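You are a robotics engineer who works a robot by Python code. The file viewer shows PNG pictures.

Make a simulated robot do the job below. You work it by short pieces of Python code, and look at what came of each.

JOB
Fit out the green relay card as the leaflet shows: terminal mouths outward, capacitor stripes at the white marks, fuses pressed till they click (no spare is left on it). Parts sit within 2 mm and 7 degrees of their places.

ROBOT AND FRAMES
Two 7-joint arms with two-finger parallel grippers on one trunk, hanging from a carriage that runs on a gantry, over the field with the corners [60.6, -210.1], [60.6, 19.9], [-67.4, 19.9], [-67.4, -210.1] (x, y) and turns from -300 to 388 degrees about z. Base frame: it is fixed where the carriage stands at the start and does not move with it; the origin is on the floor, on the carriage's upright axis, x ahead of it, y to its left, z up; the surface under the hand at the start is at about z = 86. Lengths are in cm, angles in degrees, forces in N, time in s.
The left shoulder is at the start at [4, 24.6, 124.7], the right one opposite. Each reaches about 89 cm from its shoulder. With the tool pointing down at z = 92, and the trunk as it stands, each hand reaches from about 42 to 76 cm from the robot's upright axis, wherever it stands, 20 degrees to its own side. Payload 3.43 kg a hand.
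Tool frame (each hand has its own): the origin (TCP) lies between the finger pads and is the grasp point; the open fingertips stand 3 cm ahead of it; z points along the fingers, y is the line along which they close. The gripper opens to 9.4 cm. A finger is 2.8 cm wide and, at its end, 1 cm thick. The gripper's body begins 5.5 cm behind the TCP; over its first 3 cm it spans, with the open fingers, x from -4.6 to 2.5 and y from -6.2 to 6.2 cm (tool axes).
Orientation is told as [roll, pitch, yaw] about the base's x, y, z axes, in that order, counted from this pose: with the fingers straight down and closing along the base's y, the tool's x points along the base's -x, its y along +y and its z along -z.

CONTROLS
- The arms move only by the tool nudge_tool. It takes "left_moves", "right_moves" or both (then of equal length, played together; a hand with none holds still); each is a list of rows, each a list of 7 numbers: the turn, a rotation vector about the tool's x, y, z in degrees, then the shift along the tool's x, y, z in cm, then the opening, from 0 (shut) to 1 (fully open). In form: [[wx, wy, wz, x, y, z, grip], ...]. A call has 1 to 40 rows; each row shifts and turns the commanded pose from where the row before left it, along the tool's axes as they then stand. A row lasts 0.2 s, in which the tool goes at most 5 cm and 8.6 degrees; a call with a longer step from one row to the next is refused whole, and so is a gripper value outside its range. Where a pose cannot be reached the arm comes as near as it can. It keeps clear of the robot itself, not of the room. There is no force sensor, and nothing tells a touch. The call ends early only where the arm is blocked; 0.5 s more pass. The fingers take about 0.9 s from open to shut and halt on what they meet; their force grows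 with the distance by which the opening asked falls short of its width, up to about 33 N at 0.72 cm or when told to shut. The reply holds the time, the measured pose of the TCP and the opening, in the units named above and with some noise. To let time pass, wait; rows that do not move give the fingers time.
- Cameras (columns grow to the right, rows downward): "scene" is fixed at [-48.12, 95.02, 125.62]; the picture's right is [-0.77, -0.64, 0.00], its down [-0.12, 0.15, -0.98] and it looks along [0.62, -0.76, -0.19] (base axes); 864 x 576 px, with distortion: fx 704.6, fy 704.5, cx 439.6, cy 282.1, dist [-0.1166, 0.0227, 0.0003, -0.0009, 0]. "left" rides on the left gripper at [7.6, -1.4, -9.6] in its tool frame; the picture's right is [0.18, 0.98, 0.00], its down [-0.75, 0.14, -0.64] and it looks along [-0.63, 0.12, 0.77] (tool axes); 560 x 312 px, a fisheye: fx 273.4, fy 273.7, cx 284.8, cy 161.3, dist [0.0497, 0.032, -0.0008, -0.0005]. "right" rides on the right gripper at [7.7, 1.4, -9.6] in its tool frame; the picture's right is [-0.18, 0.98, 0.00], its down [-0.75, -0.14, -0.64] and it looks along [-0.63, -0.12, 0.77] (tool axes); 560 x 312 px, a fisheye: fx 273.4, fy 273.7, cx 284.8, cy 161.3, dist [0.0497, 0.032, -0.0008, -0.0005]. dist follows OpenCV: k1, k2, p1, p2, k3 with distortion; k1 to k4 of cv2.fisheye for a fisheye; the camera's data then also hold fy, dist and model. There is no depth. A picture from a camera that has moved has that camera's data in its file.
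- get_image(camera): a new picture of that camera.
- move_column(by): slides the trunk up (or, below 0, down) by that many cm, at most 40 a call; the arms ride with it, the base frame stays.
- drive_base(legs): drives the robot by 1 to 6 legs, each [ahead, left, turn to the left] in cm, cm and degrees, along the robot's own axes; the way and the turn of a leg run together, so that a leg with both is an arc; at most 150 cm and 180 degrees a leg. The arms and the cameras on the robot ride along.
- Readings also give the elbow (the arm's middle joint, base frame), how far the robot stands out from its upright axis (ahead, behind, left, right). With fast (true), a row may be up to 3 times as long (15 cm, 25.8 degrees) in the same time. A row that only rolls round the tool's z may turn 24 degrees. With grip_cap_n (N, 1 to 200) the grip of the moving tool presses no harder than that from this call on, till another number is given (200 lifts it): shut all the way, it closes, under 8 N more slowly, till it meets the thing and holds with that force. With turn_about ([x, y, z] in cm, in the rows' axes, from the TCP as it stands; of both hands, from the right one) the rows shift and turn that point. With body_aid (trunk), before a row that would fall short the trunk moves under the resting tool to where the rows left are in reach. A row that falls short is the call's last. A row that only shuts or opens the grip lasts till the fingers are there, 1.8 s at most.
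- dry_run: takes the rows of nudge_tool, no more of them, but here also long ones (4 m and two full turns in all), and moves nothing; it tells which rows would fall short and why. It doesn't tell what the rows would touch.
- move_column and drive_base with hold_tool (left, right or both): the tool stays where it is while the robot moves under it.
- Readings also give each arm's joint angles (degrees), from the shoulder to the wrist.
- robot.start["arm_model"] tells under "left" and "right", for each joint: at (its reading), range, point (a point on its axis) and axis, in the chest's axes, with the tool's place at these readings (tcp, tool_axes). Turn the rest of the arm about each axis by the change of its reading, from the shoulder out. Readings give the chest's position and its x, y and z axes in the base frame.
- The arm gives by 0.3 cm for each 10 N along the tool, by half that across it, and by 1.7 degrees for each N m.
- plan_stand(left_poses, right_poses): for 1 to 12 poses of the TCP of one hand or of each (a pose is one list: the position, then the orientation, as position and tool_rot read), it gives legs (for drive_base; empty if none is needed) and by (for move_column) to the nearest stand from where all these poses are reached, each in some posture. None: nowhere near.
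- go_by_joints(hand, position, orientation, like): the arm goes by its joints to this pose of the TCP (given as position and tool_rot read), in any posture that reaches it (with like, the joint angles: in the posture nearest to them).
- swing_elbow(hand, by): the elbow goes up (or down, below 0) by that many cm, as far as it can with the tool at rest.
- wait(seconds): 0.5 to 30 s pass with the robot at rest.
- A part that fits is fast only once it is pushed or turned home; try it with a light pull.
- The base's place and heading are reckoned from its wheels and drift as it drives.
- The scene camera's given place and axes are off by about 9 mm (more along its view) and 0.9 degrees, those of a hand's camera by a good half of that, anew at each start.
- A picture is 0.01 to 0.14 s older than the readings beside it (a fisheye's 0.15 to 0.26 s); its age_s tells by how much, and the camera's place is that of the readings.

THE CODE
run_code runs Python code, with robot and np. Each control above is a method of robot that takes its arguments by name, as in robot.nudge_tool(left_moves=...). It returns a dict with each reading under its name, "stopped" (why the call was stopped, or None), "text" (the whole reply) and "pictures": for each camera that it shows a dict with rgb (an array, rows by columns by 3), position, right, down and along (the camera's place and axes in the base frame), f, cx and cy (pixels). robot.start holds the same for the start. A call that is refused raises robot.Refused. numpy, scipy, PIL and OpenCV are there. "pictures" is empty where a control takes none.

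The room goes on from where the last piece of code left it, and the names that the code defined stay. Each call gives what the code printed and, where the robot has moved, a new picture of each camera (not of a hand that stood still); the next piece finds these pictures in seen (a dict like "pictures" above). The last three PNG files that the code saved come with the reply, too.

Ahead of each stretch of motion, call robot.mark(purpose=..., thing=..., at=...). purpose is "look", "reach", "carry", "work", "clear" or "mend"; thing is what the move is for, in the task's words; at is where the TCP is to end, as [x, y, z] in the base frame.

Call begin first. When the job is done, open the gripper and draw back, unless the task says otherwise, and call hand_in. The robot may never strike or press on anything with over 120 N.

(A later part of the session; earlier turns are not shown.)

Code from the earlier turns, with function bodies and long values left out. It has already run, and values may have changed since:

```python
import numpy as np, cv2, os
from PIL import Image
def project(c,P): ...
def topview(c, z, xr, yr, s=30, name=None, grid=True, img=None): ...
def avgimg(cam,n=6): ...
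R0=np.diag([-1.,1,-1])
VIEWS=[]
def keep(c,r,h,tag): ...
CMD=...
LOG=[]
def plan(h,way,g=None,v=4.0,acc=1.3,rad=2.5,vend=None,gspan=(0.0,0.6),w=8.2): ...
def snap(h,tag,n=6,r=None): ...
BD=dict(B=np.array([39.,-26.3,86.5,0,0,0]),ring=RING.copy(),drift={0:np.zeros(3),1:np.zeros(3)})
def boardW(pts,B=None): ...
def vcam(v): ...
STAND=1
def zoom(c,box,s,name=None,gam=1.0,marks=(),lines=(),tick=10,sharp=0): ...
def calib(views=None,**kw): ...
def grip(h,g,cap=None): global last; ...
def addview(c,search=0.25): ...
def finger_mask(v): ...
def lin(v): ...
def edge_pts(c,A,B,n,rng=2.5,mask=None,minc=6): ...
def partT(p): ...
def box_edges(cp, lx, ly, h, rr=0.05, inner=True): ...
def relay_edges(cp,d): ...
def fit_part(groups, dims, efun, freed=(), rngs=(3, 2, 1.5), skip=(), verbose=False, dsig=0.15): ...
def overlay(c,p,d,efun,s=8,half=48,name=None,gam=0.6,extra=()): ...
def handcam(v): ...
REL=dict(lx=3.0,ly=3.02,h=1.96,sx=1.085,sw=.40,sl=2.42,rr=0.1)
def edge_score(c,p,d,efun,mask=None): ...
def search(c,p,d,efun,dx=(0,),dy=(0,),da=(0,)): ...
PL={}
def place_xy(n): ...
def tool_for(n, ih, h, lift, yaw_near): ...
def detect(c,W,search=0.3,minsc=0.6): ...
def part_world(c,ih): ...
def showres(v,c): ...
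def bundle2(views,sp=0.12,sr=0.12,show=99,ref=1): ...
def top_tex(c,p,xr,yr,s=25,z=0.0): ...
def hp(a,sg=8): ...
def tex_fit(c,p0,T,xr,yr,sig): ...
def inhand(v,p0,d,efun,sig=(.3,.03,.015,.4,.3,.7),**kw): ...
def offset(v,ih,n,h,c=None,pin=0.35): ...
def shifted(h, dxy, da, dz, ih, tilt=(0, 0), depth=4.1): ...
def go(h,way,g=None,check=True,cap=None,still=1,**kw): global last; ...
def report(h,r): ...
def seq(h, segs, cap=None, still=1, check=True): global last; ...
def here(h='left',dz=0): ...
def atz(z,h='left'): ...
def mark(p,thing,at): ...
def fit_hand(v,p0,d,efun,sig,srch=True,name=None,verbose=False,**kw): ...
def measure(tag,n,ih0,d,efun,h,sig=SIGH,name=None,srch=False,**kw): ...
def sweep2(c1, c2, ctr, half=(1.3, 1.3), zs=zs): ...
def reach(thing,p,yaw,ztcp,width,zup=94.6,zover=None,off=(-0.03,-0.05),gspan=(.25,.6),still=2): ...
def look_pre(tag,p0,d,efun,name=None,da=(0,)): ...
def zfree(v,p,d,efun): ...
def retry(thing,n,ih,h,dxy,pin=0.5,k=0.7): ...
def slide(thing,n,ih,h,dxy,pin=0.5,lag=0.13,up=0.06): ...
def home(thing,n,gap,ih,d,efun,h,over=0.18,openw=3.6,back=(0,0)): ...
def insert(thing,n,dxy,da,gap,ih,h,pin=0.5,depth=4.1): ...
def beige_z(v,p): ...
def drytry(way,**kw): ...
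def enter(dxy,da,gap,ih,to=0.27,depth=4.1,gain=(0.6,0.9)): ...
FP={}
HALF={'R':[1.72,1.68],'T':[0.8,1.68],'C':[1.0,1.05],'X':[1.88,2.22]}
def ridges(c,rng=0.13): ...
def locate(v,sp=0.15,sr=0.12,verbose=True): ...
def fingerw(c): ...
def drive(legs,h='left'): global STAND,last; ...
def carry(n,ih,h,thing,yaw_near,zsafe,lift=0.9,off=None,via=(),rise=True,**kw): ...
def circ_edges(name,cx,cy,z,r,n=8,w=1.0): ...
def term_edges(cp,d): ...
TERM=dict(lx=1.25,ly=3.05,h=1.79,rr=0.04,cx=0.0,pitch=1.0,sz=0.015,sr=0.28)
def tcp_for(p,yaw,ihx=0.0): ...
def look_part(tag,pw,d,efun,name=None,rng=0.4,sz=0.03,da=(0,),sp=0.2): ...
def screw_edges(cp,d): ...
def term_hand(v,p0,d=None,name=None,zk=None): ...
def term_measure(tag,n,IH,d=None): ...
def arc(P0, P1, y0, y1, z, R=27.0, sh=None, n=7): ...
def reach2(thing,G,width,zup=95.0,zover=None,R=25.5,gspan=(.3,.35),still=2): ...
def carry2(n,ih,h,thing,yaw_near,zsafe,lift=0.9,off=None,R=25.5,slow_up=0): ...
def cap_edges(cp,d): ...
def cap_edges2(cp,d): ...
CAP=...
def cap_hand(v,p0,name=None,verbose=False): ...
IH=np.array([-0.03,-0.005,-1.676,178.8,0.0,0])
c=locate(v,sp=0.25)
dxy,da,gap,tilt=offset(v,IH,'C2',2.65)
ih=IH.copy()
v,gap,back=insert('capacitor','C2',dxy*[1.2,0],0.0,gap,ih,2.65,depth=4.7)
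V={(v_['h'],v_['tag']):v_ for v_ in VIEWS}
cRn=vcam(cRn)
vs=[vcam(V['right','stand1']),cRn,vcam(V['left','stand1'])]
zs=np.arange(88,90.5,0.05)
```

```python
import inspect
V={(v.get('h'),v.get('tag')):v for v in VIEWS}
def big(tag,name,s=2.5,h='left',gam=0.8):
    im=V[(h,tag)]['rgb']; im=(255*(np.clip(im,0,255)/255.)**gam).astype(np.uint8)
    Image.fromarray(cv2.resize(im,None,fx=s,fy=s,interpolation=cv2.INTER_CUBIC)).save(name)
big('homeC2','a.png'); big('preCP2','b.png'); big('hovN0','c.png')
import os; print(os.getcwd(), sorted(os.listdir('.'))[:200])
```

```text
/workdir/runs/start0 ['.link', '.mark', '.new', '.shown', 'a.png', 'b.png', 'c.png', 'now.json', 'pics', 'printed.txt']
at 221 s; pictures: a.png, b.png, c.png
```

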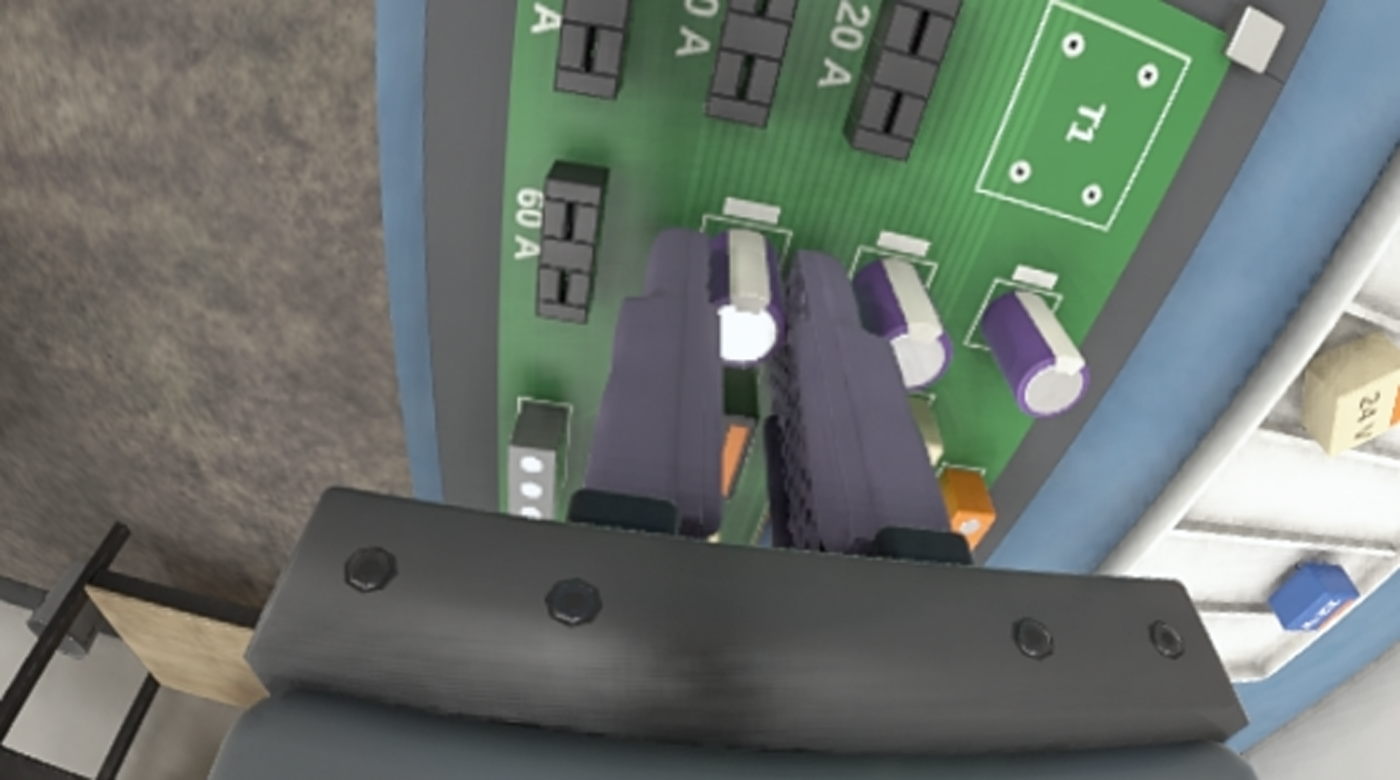

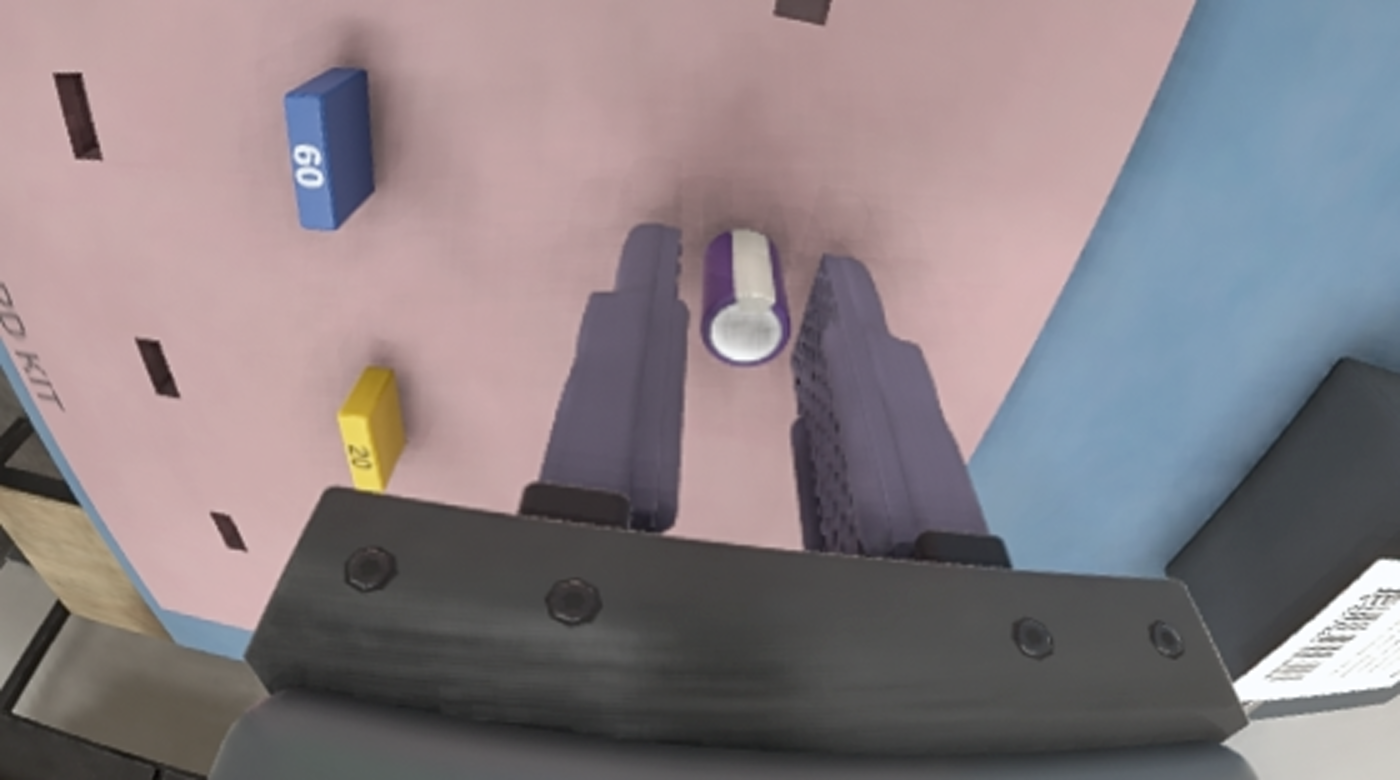

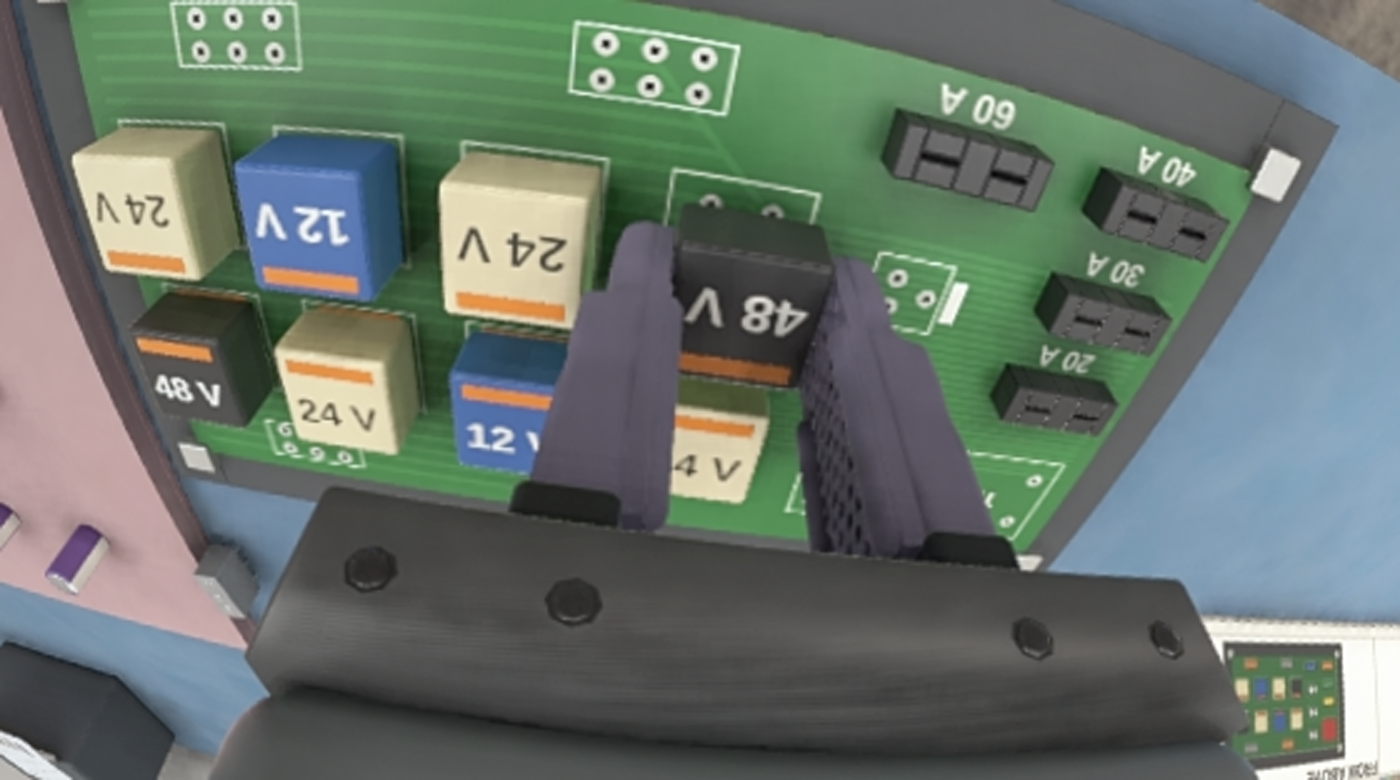

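```python
T1p=np.array([66.4,-75.95,89.4])
for (h,tag),v in V.items():
    if 'rgb' not in v: continue
    try:
        c=vcam(v) if h=='left' else v
        d=T1p-np.array(c['position']); 
        if d@np.array(c['along'])<=0: continue
        u=project(c,T1p)
        if 5<u[0]<555 and 5<u[1]<(200 if True else 307): print(h,tag,u.round(0),np.linalg.norm(d).round(1))
    except Exception as e: print(h,tag,e)
big('stand2R','a.png',h='right')
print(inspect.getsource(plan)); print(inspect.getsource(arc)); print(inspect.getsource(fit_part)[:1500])
```

```text
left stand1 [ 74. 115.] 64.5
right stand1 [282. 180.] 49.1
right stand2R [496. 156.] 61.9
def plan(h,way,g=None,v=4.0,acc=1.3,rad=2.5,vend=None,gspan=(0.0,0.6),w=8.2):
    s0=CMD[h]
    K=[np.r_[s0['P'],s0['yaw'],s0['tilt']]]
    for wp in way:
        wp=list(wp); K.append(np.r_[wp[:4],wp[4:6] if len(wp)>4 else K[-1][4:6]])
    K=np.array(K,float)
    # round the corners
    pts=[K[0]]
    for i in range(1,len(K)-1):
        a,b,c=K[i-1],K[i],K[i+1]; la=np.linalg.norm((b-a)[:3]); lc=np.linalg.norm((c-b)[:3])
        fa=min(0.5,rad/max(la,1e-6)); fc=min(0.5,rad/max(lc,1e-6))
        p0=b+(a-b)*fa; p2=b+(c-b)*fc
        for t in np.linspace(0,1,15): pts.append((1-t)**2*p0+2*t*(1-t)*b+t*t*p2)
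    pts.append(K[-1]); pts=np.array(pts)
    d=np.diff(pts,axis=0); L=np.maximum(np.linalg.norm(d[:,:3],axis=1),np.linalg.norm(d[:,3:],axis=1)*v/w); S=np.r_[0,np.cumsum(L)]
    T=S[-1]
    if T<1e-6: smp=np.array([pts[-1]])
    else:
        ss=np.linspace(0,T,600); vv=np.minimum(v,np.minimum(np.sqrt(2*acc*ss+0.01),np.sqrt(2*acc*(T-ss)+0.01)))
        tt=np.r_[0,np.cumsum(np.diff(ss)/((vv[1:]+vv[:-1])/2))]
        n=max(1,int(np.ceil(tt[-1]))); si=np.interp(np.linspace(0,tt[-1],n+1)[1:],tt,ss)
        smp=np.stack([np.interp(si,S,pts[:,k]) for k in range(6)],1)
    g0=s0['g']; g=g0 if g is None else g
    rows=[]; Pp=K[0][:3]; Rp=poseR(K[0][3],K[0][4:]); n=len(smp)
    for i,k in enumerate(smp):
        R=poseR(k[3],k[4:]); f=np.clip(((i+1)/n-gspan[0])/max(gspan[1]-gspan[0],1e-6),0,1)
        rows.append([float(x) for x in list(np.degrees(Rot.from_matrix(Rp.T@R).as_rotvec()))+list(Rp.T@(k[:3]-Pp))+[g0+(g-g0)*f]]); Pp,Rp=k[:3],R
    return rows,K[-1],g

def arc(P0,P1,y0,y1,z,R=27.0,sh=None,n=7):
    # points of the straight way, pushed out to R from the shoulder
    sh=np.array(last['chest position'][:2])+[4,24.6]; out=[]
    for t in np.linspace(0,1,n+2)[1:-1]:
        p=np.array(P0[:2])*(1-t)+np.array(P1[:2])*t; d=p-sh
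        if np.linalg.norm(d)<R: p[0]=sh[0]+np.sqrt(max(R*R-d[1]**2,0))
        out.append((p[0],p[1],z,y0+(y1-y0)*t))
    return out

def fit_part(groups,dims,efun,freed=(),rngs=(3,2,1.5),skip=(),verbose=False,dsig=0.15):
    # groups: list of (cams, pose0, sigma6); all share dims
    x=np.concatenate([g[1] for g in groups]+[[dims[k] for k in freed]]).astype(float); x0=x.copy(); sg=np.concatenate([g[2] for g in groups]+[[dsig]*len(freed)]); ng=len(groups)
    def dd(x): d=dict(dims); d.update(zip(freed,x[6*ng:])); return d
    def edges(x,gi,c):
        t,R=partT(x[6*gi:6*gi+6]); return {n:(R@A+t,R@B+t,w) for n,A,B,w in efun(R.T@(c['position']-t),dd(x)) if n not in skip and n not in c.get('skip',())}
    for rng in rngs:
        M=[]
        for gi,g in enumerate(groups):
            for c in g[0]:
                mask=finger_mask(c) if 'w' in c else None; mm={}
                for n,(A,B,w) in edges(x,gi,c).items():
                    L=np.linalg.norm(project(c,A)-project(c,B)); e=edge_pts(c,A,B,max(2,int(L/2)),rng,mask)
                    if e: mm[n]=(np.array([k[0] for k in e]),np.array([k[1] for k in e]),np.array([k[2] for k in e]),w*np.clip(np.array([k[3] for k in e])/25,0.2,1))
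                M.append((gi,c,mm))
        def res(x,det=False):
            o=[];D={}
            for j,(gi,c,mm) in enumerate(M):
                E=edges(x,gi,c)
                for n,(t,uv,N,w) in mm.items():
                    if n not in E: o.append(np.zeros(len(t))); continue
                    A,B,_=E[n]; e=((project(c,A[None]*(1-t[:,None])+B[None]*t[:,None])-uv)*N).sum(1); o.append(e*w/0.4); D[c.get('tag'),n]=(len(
at 221 s; pictures: a.png
```

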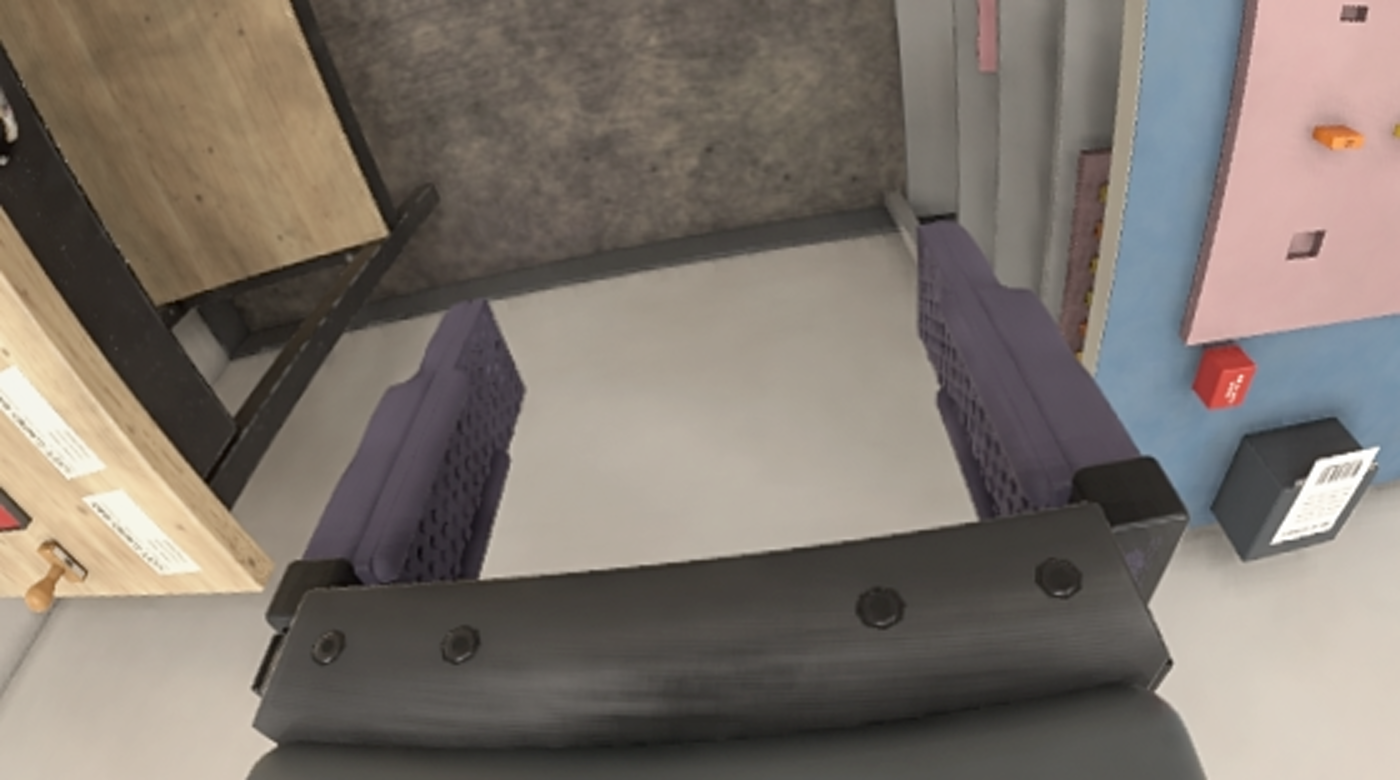

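```python
PL['T1']=((4.6,16.65),0.)
G=(66.4,-75.95,93.2,267)
mark('reach','transformer',(66.4,-75.95,91.0))
seq('left',[([atz(96.5),(66.4,-75.95,96.5,267),G],dict(width=5.6,gspan=(.3,.4),rad=2.2,acc=1.1))],still=2)
v=snap('left','hovT1',8); v['st']=STAND; c=vcam(v); print(c['P'])
TR=dict(lx=3.4,ly=4.0,h=3.0,rr=0.1)
def tr_edges(cp,d): return box_edges(cp,d['lx'],d['ly'],d['h'],d['rr'])
im=overlay(c,[66.4,-75.95,89.4,87,0,0],TR,tr_edges,s=7,half=65,name='a.png',gam=.8)
```

```text
24 rows t=225.9 pos [66.2, -76.13, 93.35] err [-0.2  -0.18  0.15] rot [-0.1  0.2 -0.1] w 5.63 q [91, -9, -118, 51, -68, 18, 60] chest z 129.68 
[ 66.18263406 -76.04057636  93.34120422]
at 226 s; pictures: scene, left, a.png
```

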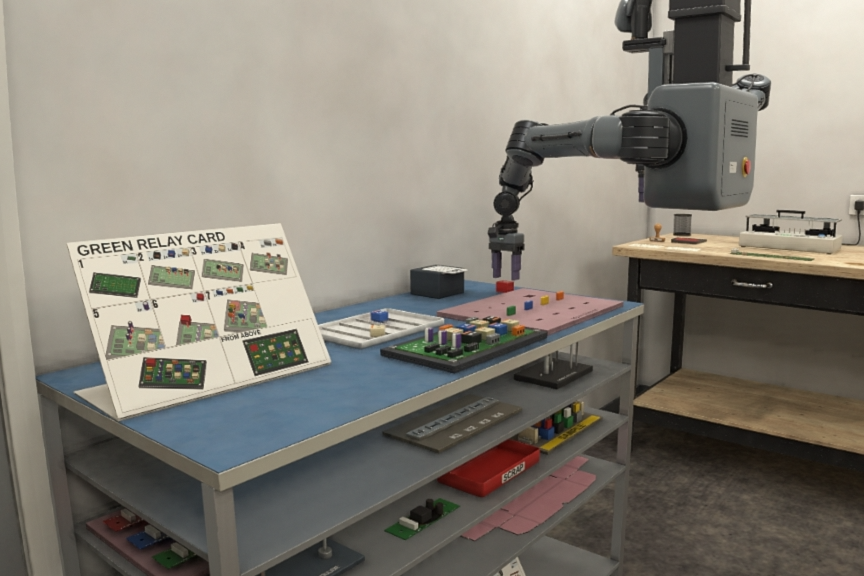

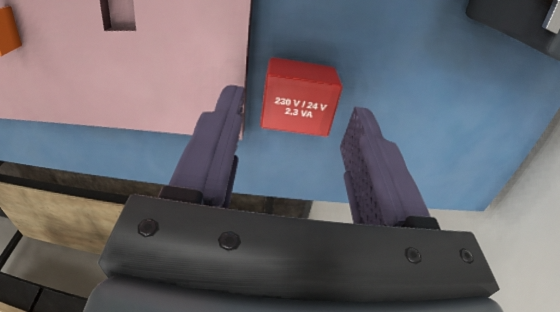

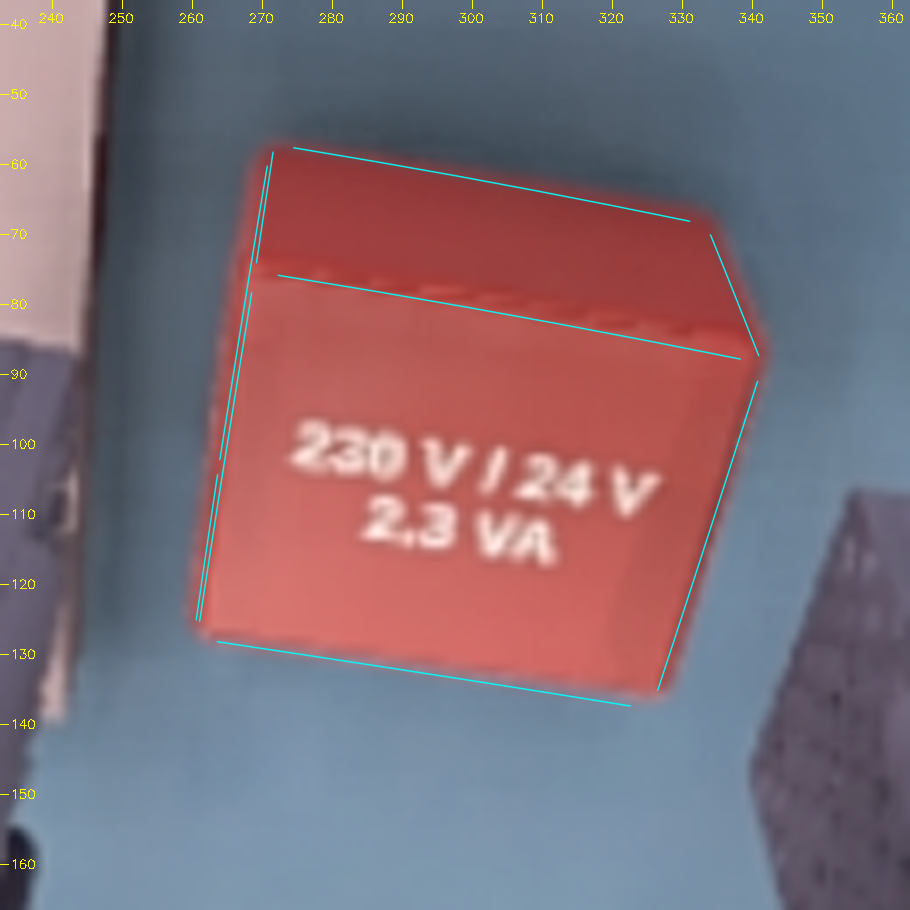

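```python
vT=v
ps,d,sd=fit_part([([c],[66.4,-75.9,89.4,87,0,0],[.3,.3,.05,3,.05,.05])],TR,tr_edges,freed=('lx','ly','h'),rngs=(2.5,1.8,1.5),verbose=True)
print(ps[0].round(2),d,sd.round(3))
overlay(c,ps[0],d,tr_edges,s=7,half=65,name='a.png',gam=.8);
pT=ps[0]
print(R0@c['R'].T@(pT[:3]-c['P']))
print(REL,TERM)
```

```text
{('hovT1', 'x-1+1'): (23, 0.02), ('hovT1', 'x+1+1'): (23, 0.08), ('hovT1', 'y-1+1'): (30, -0.02), ('hovT1', 'y+1-1'): (29, -0.01), ('hovT1', 'y+1+1'): (34, 0.31), ('hovT1', 'z+1-1'): (9, 0.08), ('hovT1', 'z+1+1'): (8, 0.05)}
[ 66.39 -75.89  89.41  88.71  -0.    -0.01] {'lx': np.float64(3.39052114689791), 'ly': np.float64(4.143426683013313), 'h': np.float64(3.0511613246015314), 'rr': 0.1} [0.007 0.027 0.049 0.144 0.05  0.049 0.018 0.017 0.04 ]
[-0.16579947  0.20879202 -3.93466228]
{'lx': 3.0, 'ly': 3.02, 'h': 1.96, 'sx': 1.1, 'sw': 0.4, 'sl': 2.42, 'rr': 0.1} {'lx': 1.25, 'ly': 3.05, 'h': 1.79, 'rr': 0.04, 'cx': 0.0, 'pitch': 1.0, 'sz': 0.015, 'sr': 0.28}
at 226 s; pictures: a.png
```

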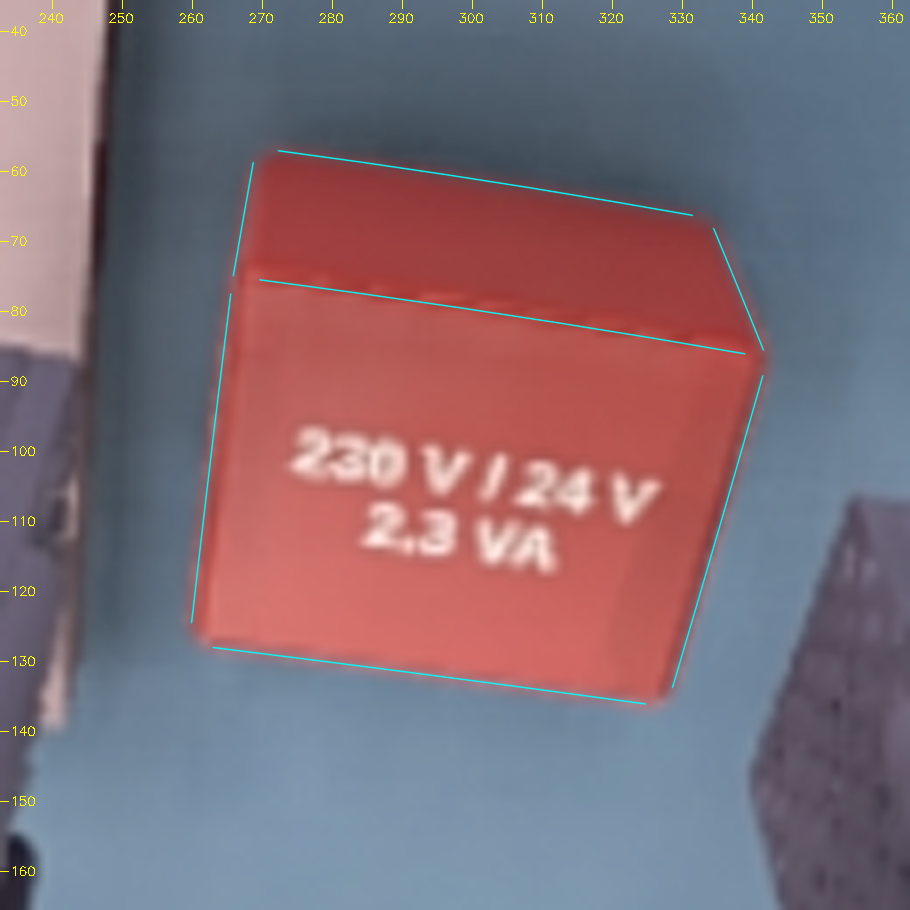

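```python
dP=c['P']-CMD['left']['P']; print(dP)
xy=pT[:2]-dP[:2]
G=(xy[0],xy[1],90.85-0.1,268.7)
mark('reach','transformer',G)
A=(G[0],G[1],92.6,G[3])
seq('left',[([A,G],dict(v=1.2,acc=1.5,rad=.4))],still=2)
v=snap('left','preT1',8); v['st']=STAND; c2=vcam(v); print(c2['P'])
ps,d,sd=fit_part([([c,c2],pT,[.3,.3,.3,3,.05,.05])],TR,tr_edges,freed=('lx','ly','h'),rngs=(2.5,1.8,1.5),verbose=True)
print(ps[0].round(2),d,sd.round(3)); print(R0@c2['R'].T@(ps[0][:3]-c2['P']))
overlay(c2,ps[0],d,tr_edges,s=7,half=65,name='a.png',gam=.8);
```

```text
[-0.21736594 -0.09057636  0.14120422]
5 rows t=227.0 pos [66.44, -75.8, 90.9] err [-0.16 -0.    0.15] rot [-0.2  0.3 -0.2] w 5.63 q [88, -10, -119, 47, -67, 18, 60] chest z 129.68 
[ 66.36356806 -75.81869079  90.9367807 ]
{('hovT1', 'x-1+1'): (23, 0.09), ('hovT1', 'x+1+1'): (23, -0.05), ('hovT1', 'y-1+1'): (31, -0.03), ('hovT1', 'y+1-1'): (30, 0.07), ('hovT1', 'y+1+1'): (35, 0.57), ('hovT1', 'z+1-1'): (9, -0.16), ('hovT1', 'z+1+1'): (8, 0.31), ('preT1', 'x-1+1'): (25, -0.01), ('preT1', 'x+1+1'): (25, 0.02), ('preT1', 'y-1+1'): (35, 0.02), ('preT1', 'y+1-1'): (34, -0.05), ('preT1', 'y+1+1'): (38, 0.32), ('preT1', 'z+1-1'): (12, 0.51), ('preT1', 'z+1+1'): (11, -0.19)}
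[ 66.36 -75.81  89.54  88.7   -0.    -0.02] {'lx': np.float64(3.379313988834909), 'ly': np.float64(4.121346711035932), 'h': np.float64(2.9823168406254217), 'rr': 0.1} [0.005 0.022 0.035 0.094 0.049 0.049 0.015 0.013 0.026]
[-0.01257647  0.00722433 -1.40009121]
at 227 s; pictures: scene, left, a.png
```

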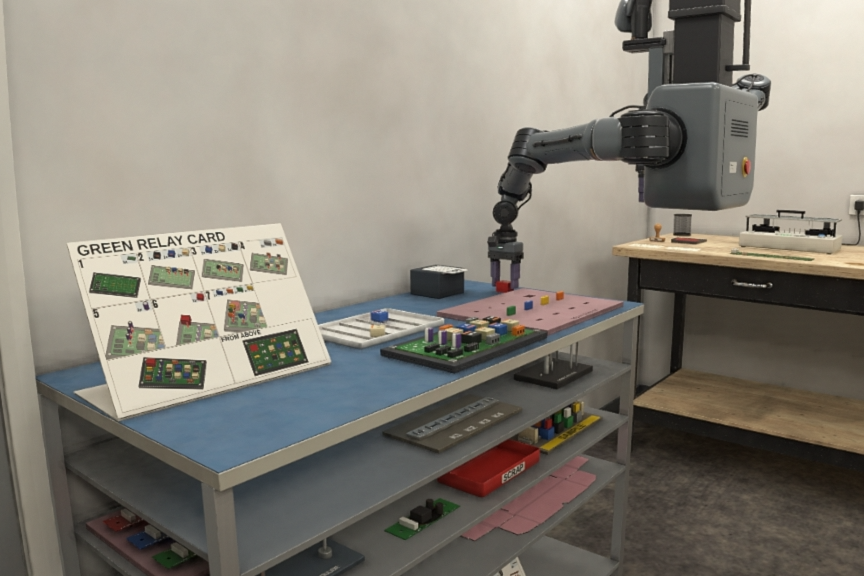

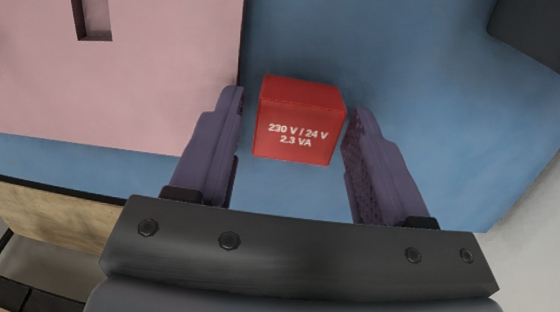

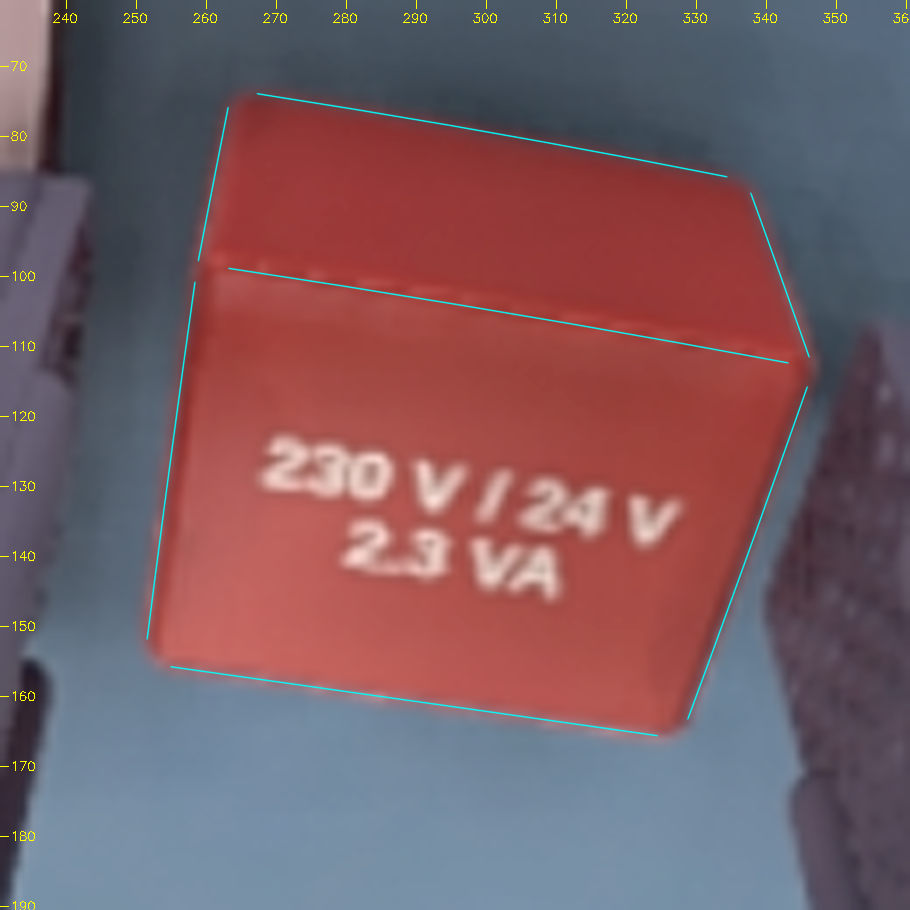

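```python
vT2=v; TR=dict(d)
grip('left',0.0,cap=20)
v=snap('left','gripT1',8); v['st']=STAND; vT3=v
hc=handcam(v)
for z in (-1.3,-1.4,-1.5):
    ps,d,sd=fit_part([([hc],[0,0,z,180,0,0],[.3,.3,.003,2,1,.3])],TR,tr_edges,freed=('lx','ly','h'),rngs=(2.5,1.8,1.5))
    print(ps[0].round(3),{k:round(x,3) for k,x in d.items()})
overlay(hc,ps[0],d,tr_edges,s=7,half=65,name='a.png',gam=.8);
print(FP,HALF)
print([(l[2].get('left opening'),) for l in LOG[-3:]], [k for k in last if 'left' in k])
```

```text
t=228.2 pos [66.46, -75.8, 90.91] err [-0.14 -0.    0.16] rot [-0.2  0.3 -0.2] w 4.16 q [88, -10, -119, 47, -67, 18, 60] chest z 129.68 
[ -0.118  -0.029  -1.3   180.055   0.24    0.149] {'lx': np.float64(3.32), 'ly': np.float64(4.144), 'h': np.float64(3.031), 'rr': 0.1}
[ -0.053  -0.015  -1.4   180.065   0.201   0.125] {'lx': np.float64(3.356), 'ly': np.float64(4.177), 'h': np.float64(3.043), 'rr': 0.1}
[ -0.019  -0.012  -1.5   180.101   0.636   0.109] {'lx': np.float64(3.43), 'ly': np.float64(4.184), 'h': np.float64(2.978), 'rr': 0.1}
{'F0': ((2.4, 7.050000000000001), 'R'), 'N0': ((-2.4, 7.050000000000001), 'R'), 'F1': ((2.4, 2.35), 'R'), 'N1': ((-2.4, 2.35), 'R'), 'F2': ((2.4, -2.35), 'R'), 'N2': ((-2.4, -2.35), 'R'), 'F3': ((2.4, -7.050000000000001), 'R'), 'N3': ((-2.4, -7.050000000000001), 'R'), 'TFL': ((6.2, 4.65), 'T'), 'TFR': ((6.2, -4.75), 'T'), 'TNL': ((-6.2, 4.65), 'T'), 'TNR': ((-6.2, -4.75), 'T'), 'C0': ((5.2, 11.4), 'C'), 'C1': ((1.6, 11.4), 'C'), 'C2': ((-2.0, 11.4), 'C'), 'T1': ((4.6, 16.65), 'X')} {'R': [1.68264710009354, 1.629354942032341], 'T': [0.7272858277097074, 1.619848553695262], 'C': [0.9713477520155243, 0.9075187307083991], 'X': [1.8330403519813658, 2.159931852204127]}
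[(None,), (None,), (None,)] ['left_position', 'left_tool_rot', 'left_width', 'left_joint angles', 'left_elbow', "left joints allow a turn about the tool's z of", 'trunk travel left (down, up)']
at 228 s; pictures: scene, left, a.png
```

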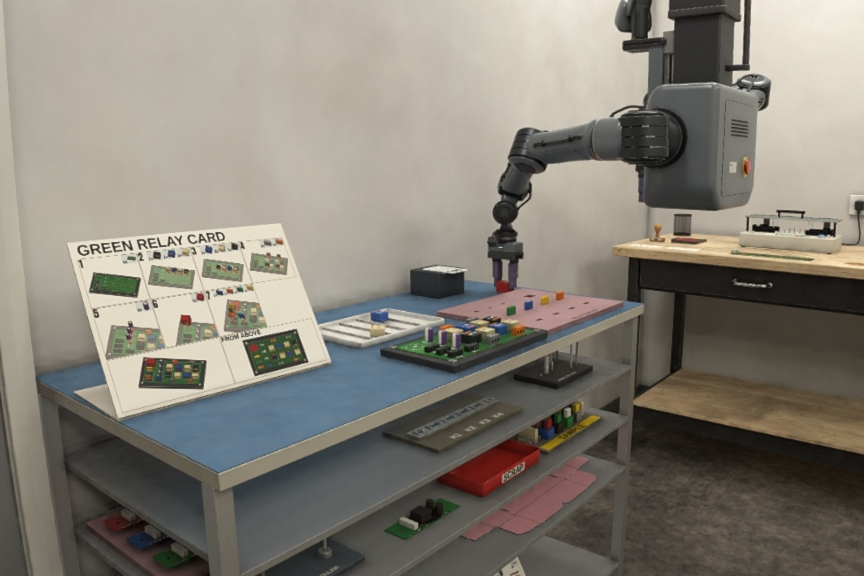

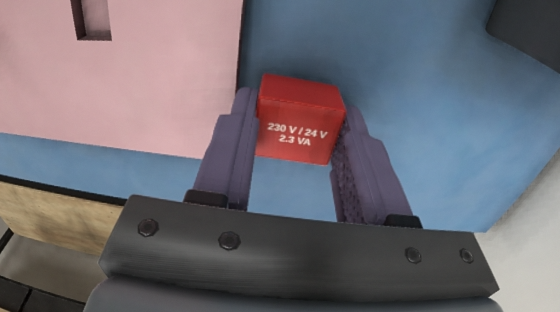

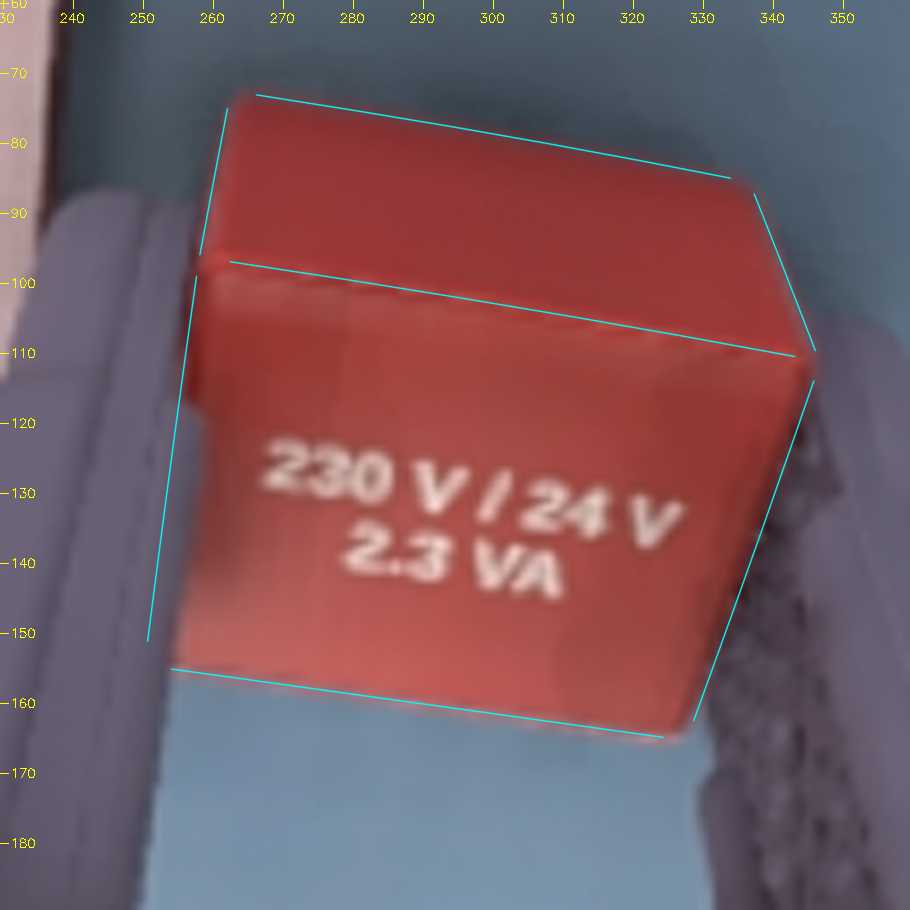

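```python
print([(v['tag'],v.get('w')) for v in VIEWS if v.get('h')=='left' and v['tag'].startswith(('grip','hov'))])
for z in (-1.35,-1.4,-1.45):
    ps,d,sd=fit_part([([hc],[0,0,z,180,0,0],[.3,.3,.003,2,.3,.1])],TR,tr_edges,rngs=(2.5,1.8,1.5),verbose=z==-1.4)
    print(ps[0].round(3))
```

```text
[('hovK1', 4.91), ('gripK1', 3.05), ('hovF3', 3.05), ('gripY1', 3.06), ('hovF2', 3.06), ('gripB1', 3.07), ('hovF1', 3.06), ('gripY4', 3.03), ('hovF0', 3.03), ('gripY2', 3.04), ('hovN1', 3.03), ('gripB3', 3.04), ('hovN2', 3.04), ('gripY3', 3.06), ('hovN3', 3.06), ('hovK2', 3.95), ('gripK2', 3.01), ('hovN0', 3.01), ('hovG1', 3.88), ('gripG1', 3.03), ('hovTFR', 3.03), ('hovO2', 3.9), ('gripO2', 3.0), ('hovTNR', 2.99), ('hovO1', 3.92), ('gripO1', 3.03), ('hovTFL', 3.02), ('hovG2', 3.92), ('gripG2', 3.01), ('hovTNL', 3.01), ('hovCP0', 2.8), ('gripCP0', 1.7), ('hovC0', 1.7), ('gripCP1', 1.7), ('hovC1', 1.7), ('gripCP2', 1.71), ('hovC2', 1.71), ('hovT1', 5.63), ('gripT1', 4.16)]
[ -0.104  -0.036  -1.351 180.217   0.493   0.005]
{('gripT1', 'y-1+1'): (35, 0.01), ('gripT1', 'y+1-1'): (34, -0.0), ('gripT1', 'y+1+1'): (34, 0.53), ('gripT1', 'z+1-1'): (8, 0.29), ('gripT1', 'z+1+1'): (7, -0.22)}
[ -0.061  -0.03   -1.399 180.221   0.014   0.001]
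[ -0.022  -0.025  -1.448 180.251  -0.345  -0.01 ]
at 228 s; pictures: none, as the robot has not moved
```

```python
ihT=np.array([-0.06,-0.025,-1.40,180.15,0,0]); hT=2.98
print(tool_for('T1',ihT,hT,2.1,180))
carry2('T1',ihT,hT,'transformer',180,96.8,lift=2.1)
v=snap('left','hovT1c',8); print(addview(v,0.4)); c=locate(v); print('true-cmd',(c['P']-CMD['left']['P']).round(2))
hc=handcam(v)
ps,d,sd=fit_part([([hc],ihT,[.3,.3,.003,2,.5,.1])],TR,tr_edges,rngs=(2.5,1.8,1.5),verbose=True); print(ps[0].round(3))
o=offset(v,ihT,'T1',hT)
ctr=np.array(PL['T1'][0]); hf=np.array(HALF['X'])
L=[project(c,boardW(np.linspace(ctr+hf*a,ctr+hf*b,8))) for a,b in [((1,1),(1,-1)),((1,-1),(-1,-1)),((-1,-1),(-1,1)),((-1,1),(1,1))]]
zoom(c,(210,20,390,180),6,'a.png',gam=.8,marks=project(c,boardW(BD['ring'][-4:])),lines=L);
```

```text
[ 44.01020872  -9.95208575  94.14670668 179.44593977]
28 rows t=233.9 pos [43.74, -10.13, 94.17] err [-0.23 -0.21 -0.06] rot [-0.1  0.   0.2] w 4.16 q [110, 90, -126, 88, -74, 0, -92] chest z 129.78 
3
rings 3 lines 19 rms 0.19 dv [ 0.11 -0.07 -0.15 -0.53  0.04 -0.36] P [ 43.87 -10.12  94.04] rpy [  0.6    0.05 179.29]
true-cmd [-0.1  -0.2  -0.19]
{('hovT1c', 'y-1+1'): (33, 0.47), ('hovT1c', 'y+1-1'): (33, -0.17), ('hovT1c', 'y+1+1'): (36, -0.27), ('hovT1c', 'z+1-1'): (8, 0.31), ('hovT1c', 'z+1+1'): (7, -0.37)}
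[ -0.02    0.007  -1.397 180.272  -1.122  -0.004]
T1: in hand [ -0.06  -0.02  -1.4  180.15   0.     0.  ] | to go xy [0.141 0.218] yaw 0.15 gap 1.99 tilt fix [0.6  0.04]
at 234 s; pictures: scene, left, a.png
```

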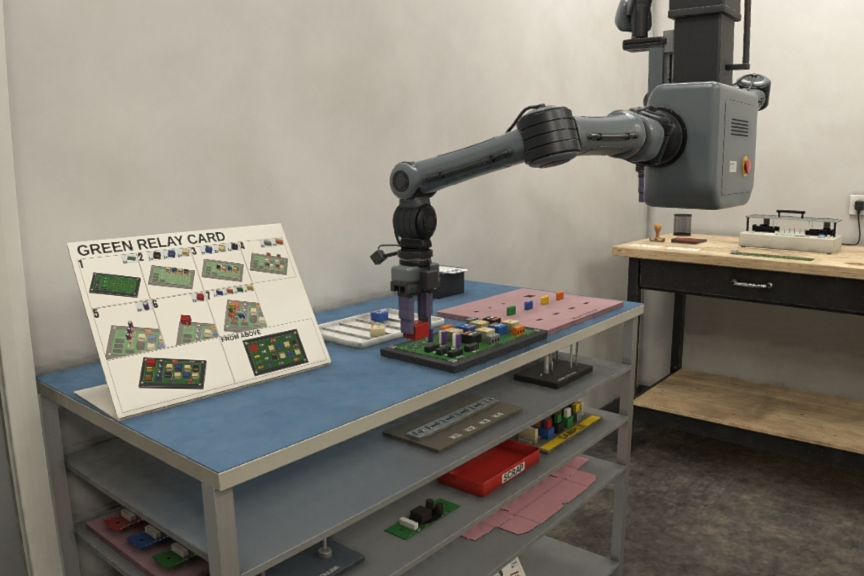

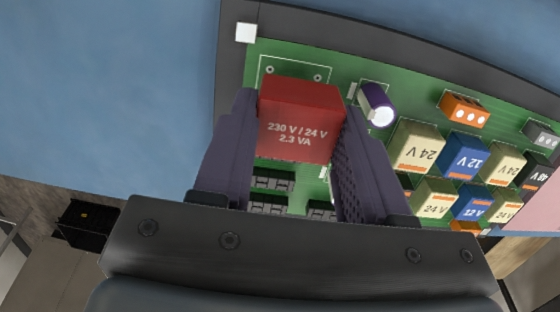

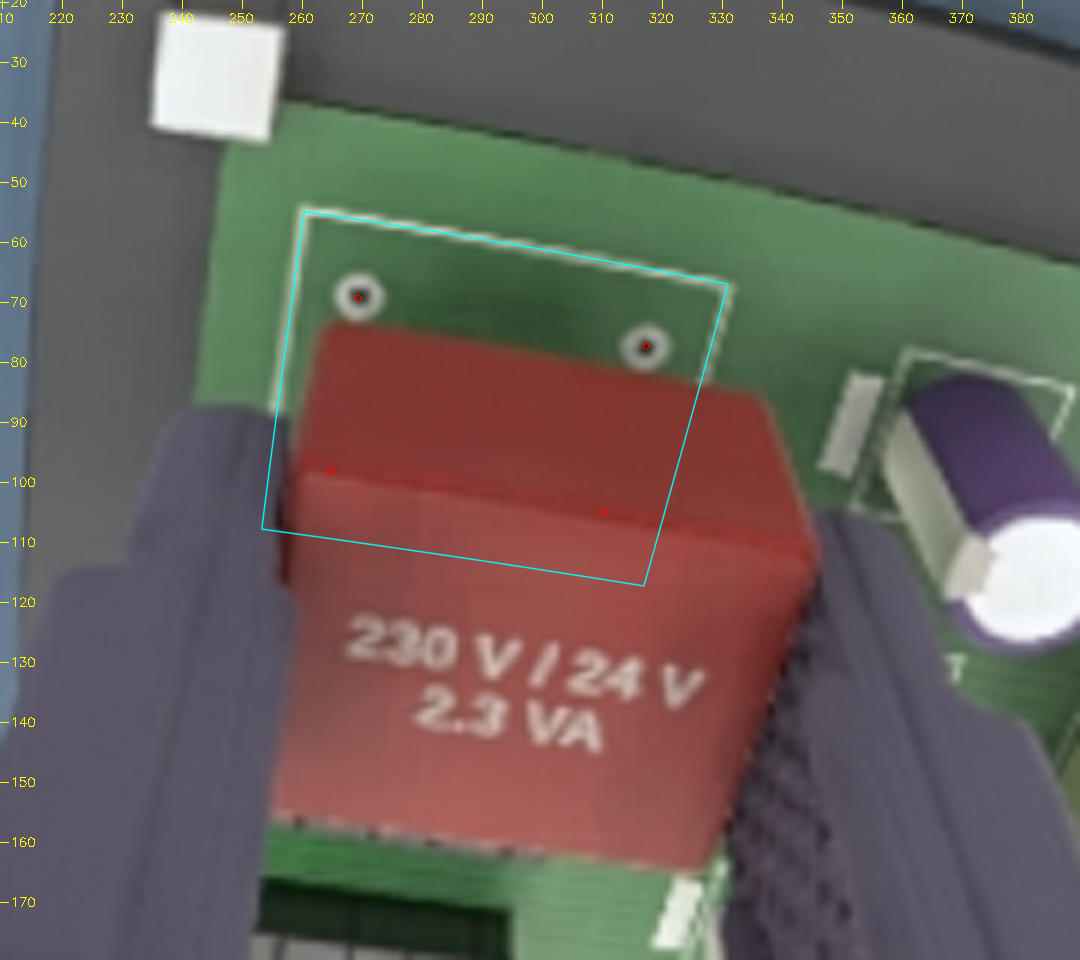

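```python
print(v['det'])
def clean(v,allowed):
    v['det']={k:d for k,d in v['det'].items() if k in allowed}
nR=len(BD['ring']); print(nR)
_detect=detect
def detect(c,W,search=0.25,minsc=0.7,**kw):
    D=_detect(c,W,search=search,minsc=minsc,**kw)
    return {k:d for k,d in D.items() if k in FREE_RINGS} if len(W)==nR else D
FREE_RINGS={nR-1,nR-2}
v.pop('dv',None); print(addview(v,0.4)); c=locate(v); print('true-cmd',(c['P']-CMD['left']['P']).round(2))
T=top_tex(handcam(vT3),ihT,(-1.0,1.0),(-1.6,1.6))
p,sc=tex_fit(handcam(v),ihT,T,(-1.0,1.0),(-1.6,1.6),[.1,.1,.003,1,.01,.01]); print(p.round(3),sc)
o=offset(v,ihT,'T1',hT)
print([(r[0],r[2],r[3],round(r[4],3)) for r in ridges(c)])
```

```text
{25: (array([525.27120067, 169.99442881]), np.float32(0.76648384)), 67: (array([317.18179484,  77.46122464]), np.float32(0.9388361)), 68: (array([269.3557315 ,  68.95109023]), np.float32(0.9356064))}
69
2
rings 2 lines 39 rms 0.06 dv [ 0.11 -0.14 -0.16  0.   -0.    0.05] P [ 43.86 -10.19  94.02] rpy [  0.06   0.09 179.7 ]
true-cmd [-0.11 -0.27 -0.2 ]
[ -0.069  -0.021  -1.404 180.127  -0.001  -0.   ] 0.9903245459693402
T1: in hand [ -0.06  -0.02  -1.4  180.15   0.     0.  ] | to go xy [0.143 0.244] yaw -0.26 gap 1.98 tilt fix [0.06 0.09]
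[('F2', 0, 1, np.float64(-0.0)), ('F2', 0, 1, np.float64(0.013)), ('F2', 0, 1, np.float64(0.013)), ('F2', 0, 1, np.float64(0.011)), ('F2', 0, 1, np.float64(0.002)), ('F2', 0, 1, np.float64(-0.005)), ('F3', 0, 1, np.float64(-0.016)), ('F3', 0, 1, np.float64(-0.005)), ('F3', 0, 1, np.float64(-0.004)), ('F3', 0, 1, np.float64(-0.007)), ('F3', 0, 1, np.float64(-0.006)), ('TFR', 0, 1, np.float64(-0.01)), ('TFR', 0, 1, np.float64(-0.001)), ('TFR', 0, 1, np.float64(0.004)), ('TFR', 0, 1, np.float64(0.005)), ('TFR', 0, 1, np.float64(0.002)), ('TFR', 0, 1, np.float64(-0.002)), ('TFR', 0, 1, np.float64(-0.008)), ('C0', 0, 1, np.float64(0.001)), ('C0', 1, -1, np.float64(-0.001)), ('T1', 0, 1, np.float64(0.001)), ('T1', 0, 1, np.float64(-0.004)), ('T1', 0, 1, np.float64(-0.006)), ('T1', 0, 1, np.float64(-0.002)), ('T1', 0, 1, np.float64(0.001)), ('T1', 0, 1, np.float64(0.0)), ('T1', 0, 1, np.float64(-0.003)), ('T1', 0, 1, np.float64(-0.004)), ('T1', 0, 1, np.float64(-0.005)), ('T1', 0, 1, np.float64(-0.003)), ('T1', 1, -1, np.float64(-0.021)), ('T1', 1, -1, np.float64(-0.02)), ('T1', 1, 1, np.float64(0.009)), ('T1', 1, 1, np.float64(0.01)), ('T1', 1, 1, np.float64(0.006)), ('T1', 1, 1, np.float64(0.002)), ('T1', 1, 1, np.float64(0.006))]
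at 234 s; pictures: none, as the robot has not moved
```

```python
ihT[:2]=[-0.065,-0.02]
dxy,da,gap,_=offset(v,ihT,'T1',hT)
a=shifted('left',dxy*np.array([0.85,0.95]),da,-(gap-0.85),ihT,depth=4.6)
mark('carry','transformer',(a[0],a[1],a[2]-0.85))
seq('left',[([a],dict(v=.5,acc=3))],still=2)
FREE_RINGS=set()
v=snap('left','lowT1',8); addview(v,0.3); c=locate(v); print('true-cmd',(c['P']-CMD['left']['P']).round(2))
dxy,da,gap,_=offset(v,ihT,'T1',hT)
L=[project(c,boardW(np.linspace(ctr+hf*a,ctr+hf*b,8))) for a,b in [((1,1),(1,-1)),((1,-1),(-1,-1)),((-1,-1),(-1,1)),((-1,1),(1,1))]]
zoom(c,(210,20,390,180),6,'a.png',gam=.8,marks=project(c,boardW(BD['ring'][-4:])),lines=L);
print([(r[0],r[2],r[3],round(float(r[4]),3)) for r in ridges(c)])
```

```text
T1: in hand [ -0.06  -0.02  -1.4  180.15   0.     0.  ] | to go xy [0.138 0.249] yaw -0.26 gap 1.98 tilt fix [0.06 0.09]
5 rows t=235.0 pos [44.02, -9.8, 93.02] err [-0.07 -0.12 -0.08] rot [-0.2 -0.1 -0.1] w 4.16 q [108, 89, -127, 87, -71, 1, -93] chest z 129.78 
rings 0 lines 24 rms 0.03 dv [ 0.09 -0.15 -0.07  0.05 -0.01  0.1 ] P [44.08 -9.95 92.95] rpy [  0.07   0.14 179.23]
true-cmd [-0.01 -0.26 -0.15]
T1: in hand [ -0.06  -0.02  -1.4  180.15   0.     0.  ] | to go xy [-0.088  0.006] yaw 0.21 gap 0.91 tilt fix [0.07 0.14]
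[('F0', 0, 1, 0.011), ('F2', 0, 1, -0.011), ('F2', 0, 1, -0.008), ('F2', 0, 1, -0.004), ('F2', 0, 1, -0.006), ('F2', 0, 1, -0.006), ('F2', 0, 1, -0.003), ('F2', 0, 1, -0.006), ('F3', 0, 1, -0.006), ('F3', 0, 1, -0.001), ('F3', 0, 1, -0.008), ('F3', 0, 1, -0.011), ('F3', 0, 1, -0.015), ('TFR', 0, 1, -0.001), ('TFR', 0, 1, 0.004), ('TFR', 0, 1, 0.009), ('TFR', 0, 1, 0.007), ('TFR', 0, 1, 0.004), ('TFR', 0, 1, -0.002), ('C0', 0, 1, -0.003), ('C0', 1, -1, -0.001), ('T1', 0, 1, 0.005), ('T1', 0, 1, 0.004), ('T1', 0, 1, 0.001), ('T1', 0, 1, -0.002)]
at 235 s; pictures: scene, left, a.png
```

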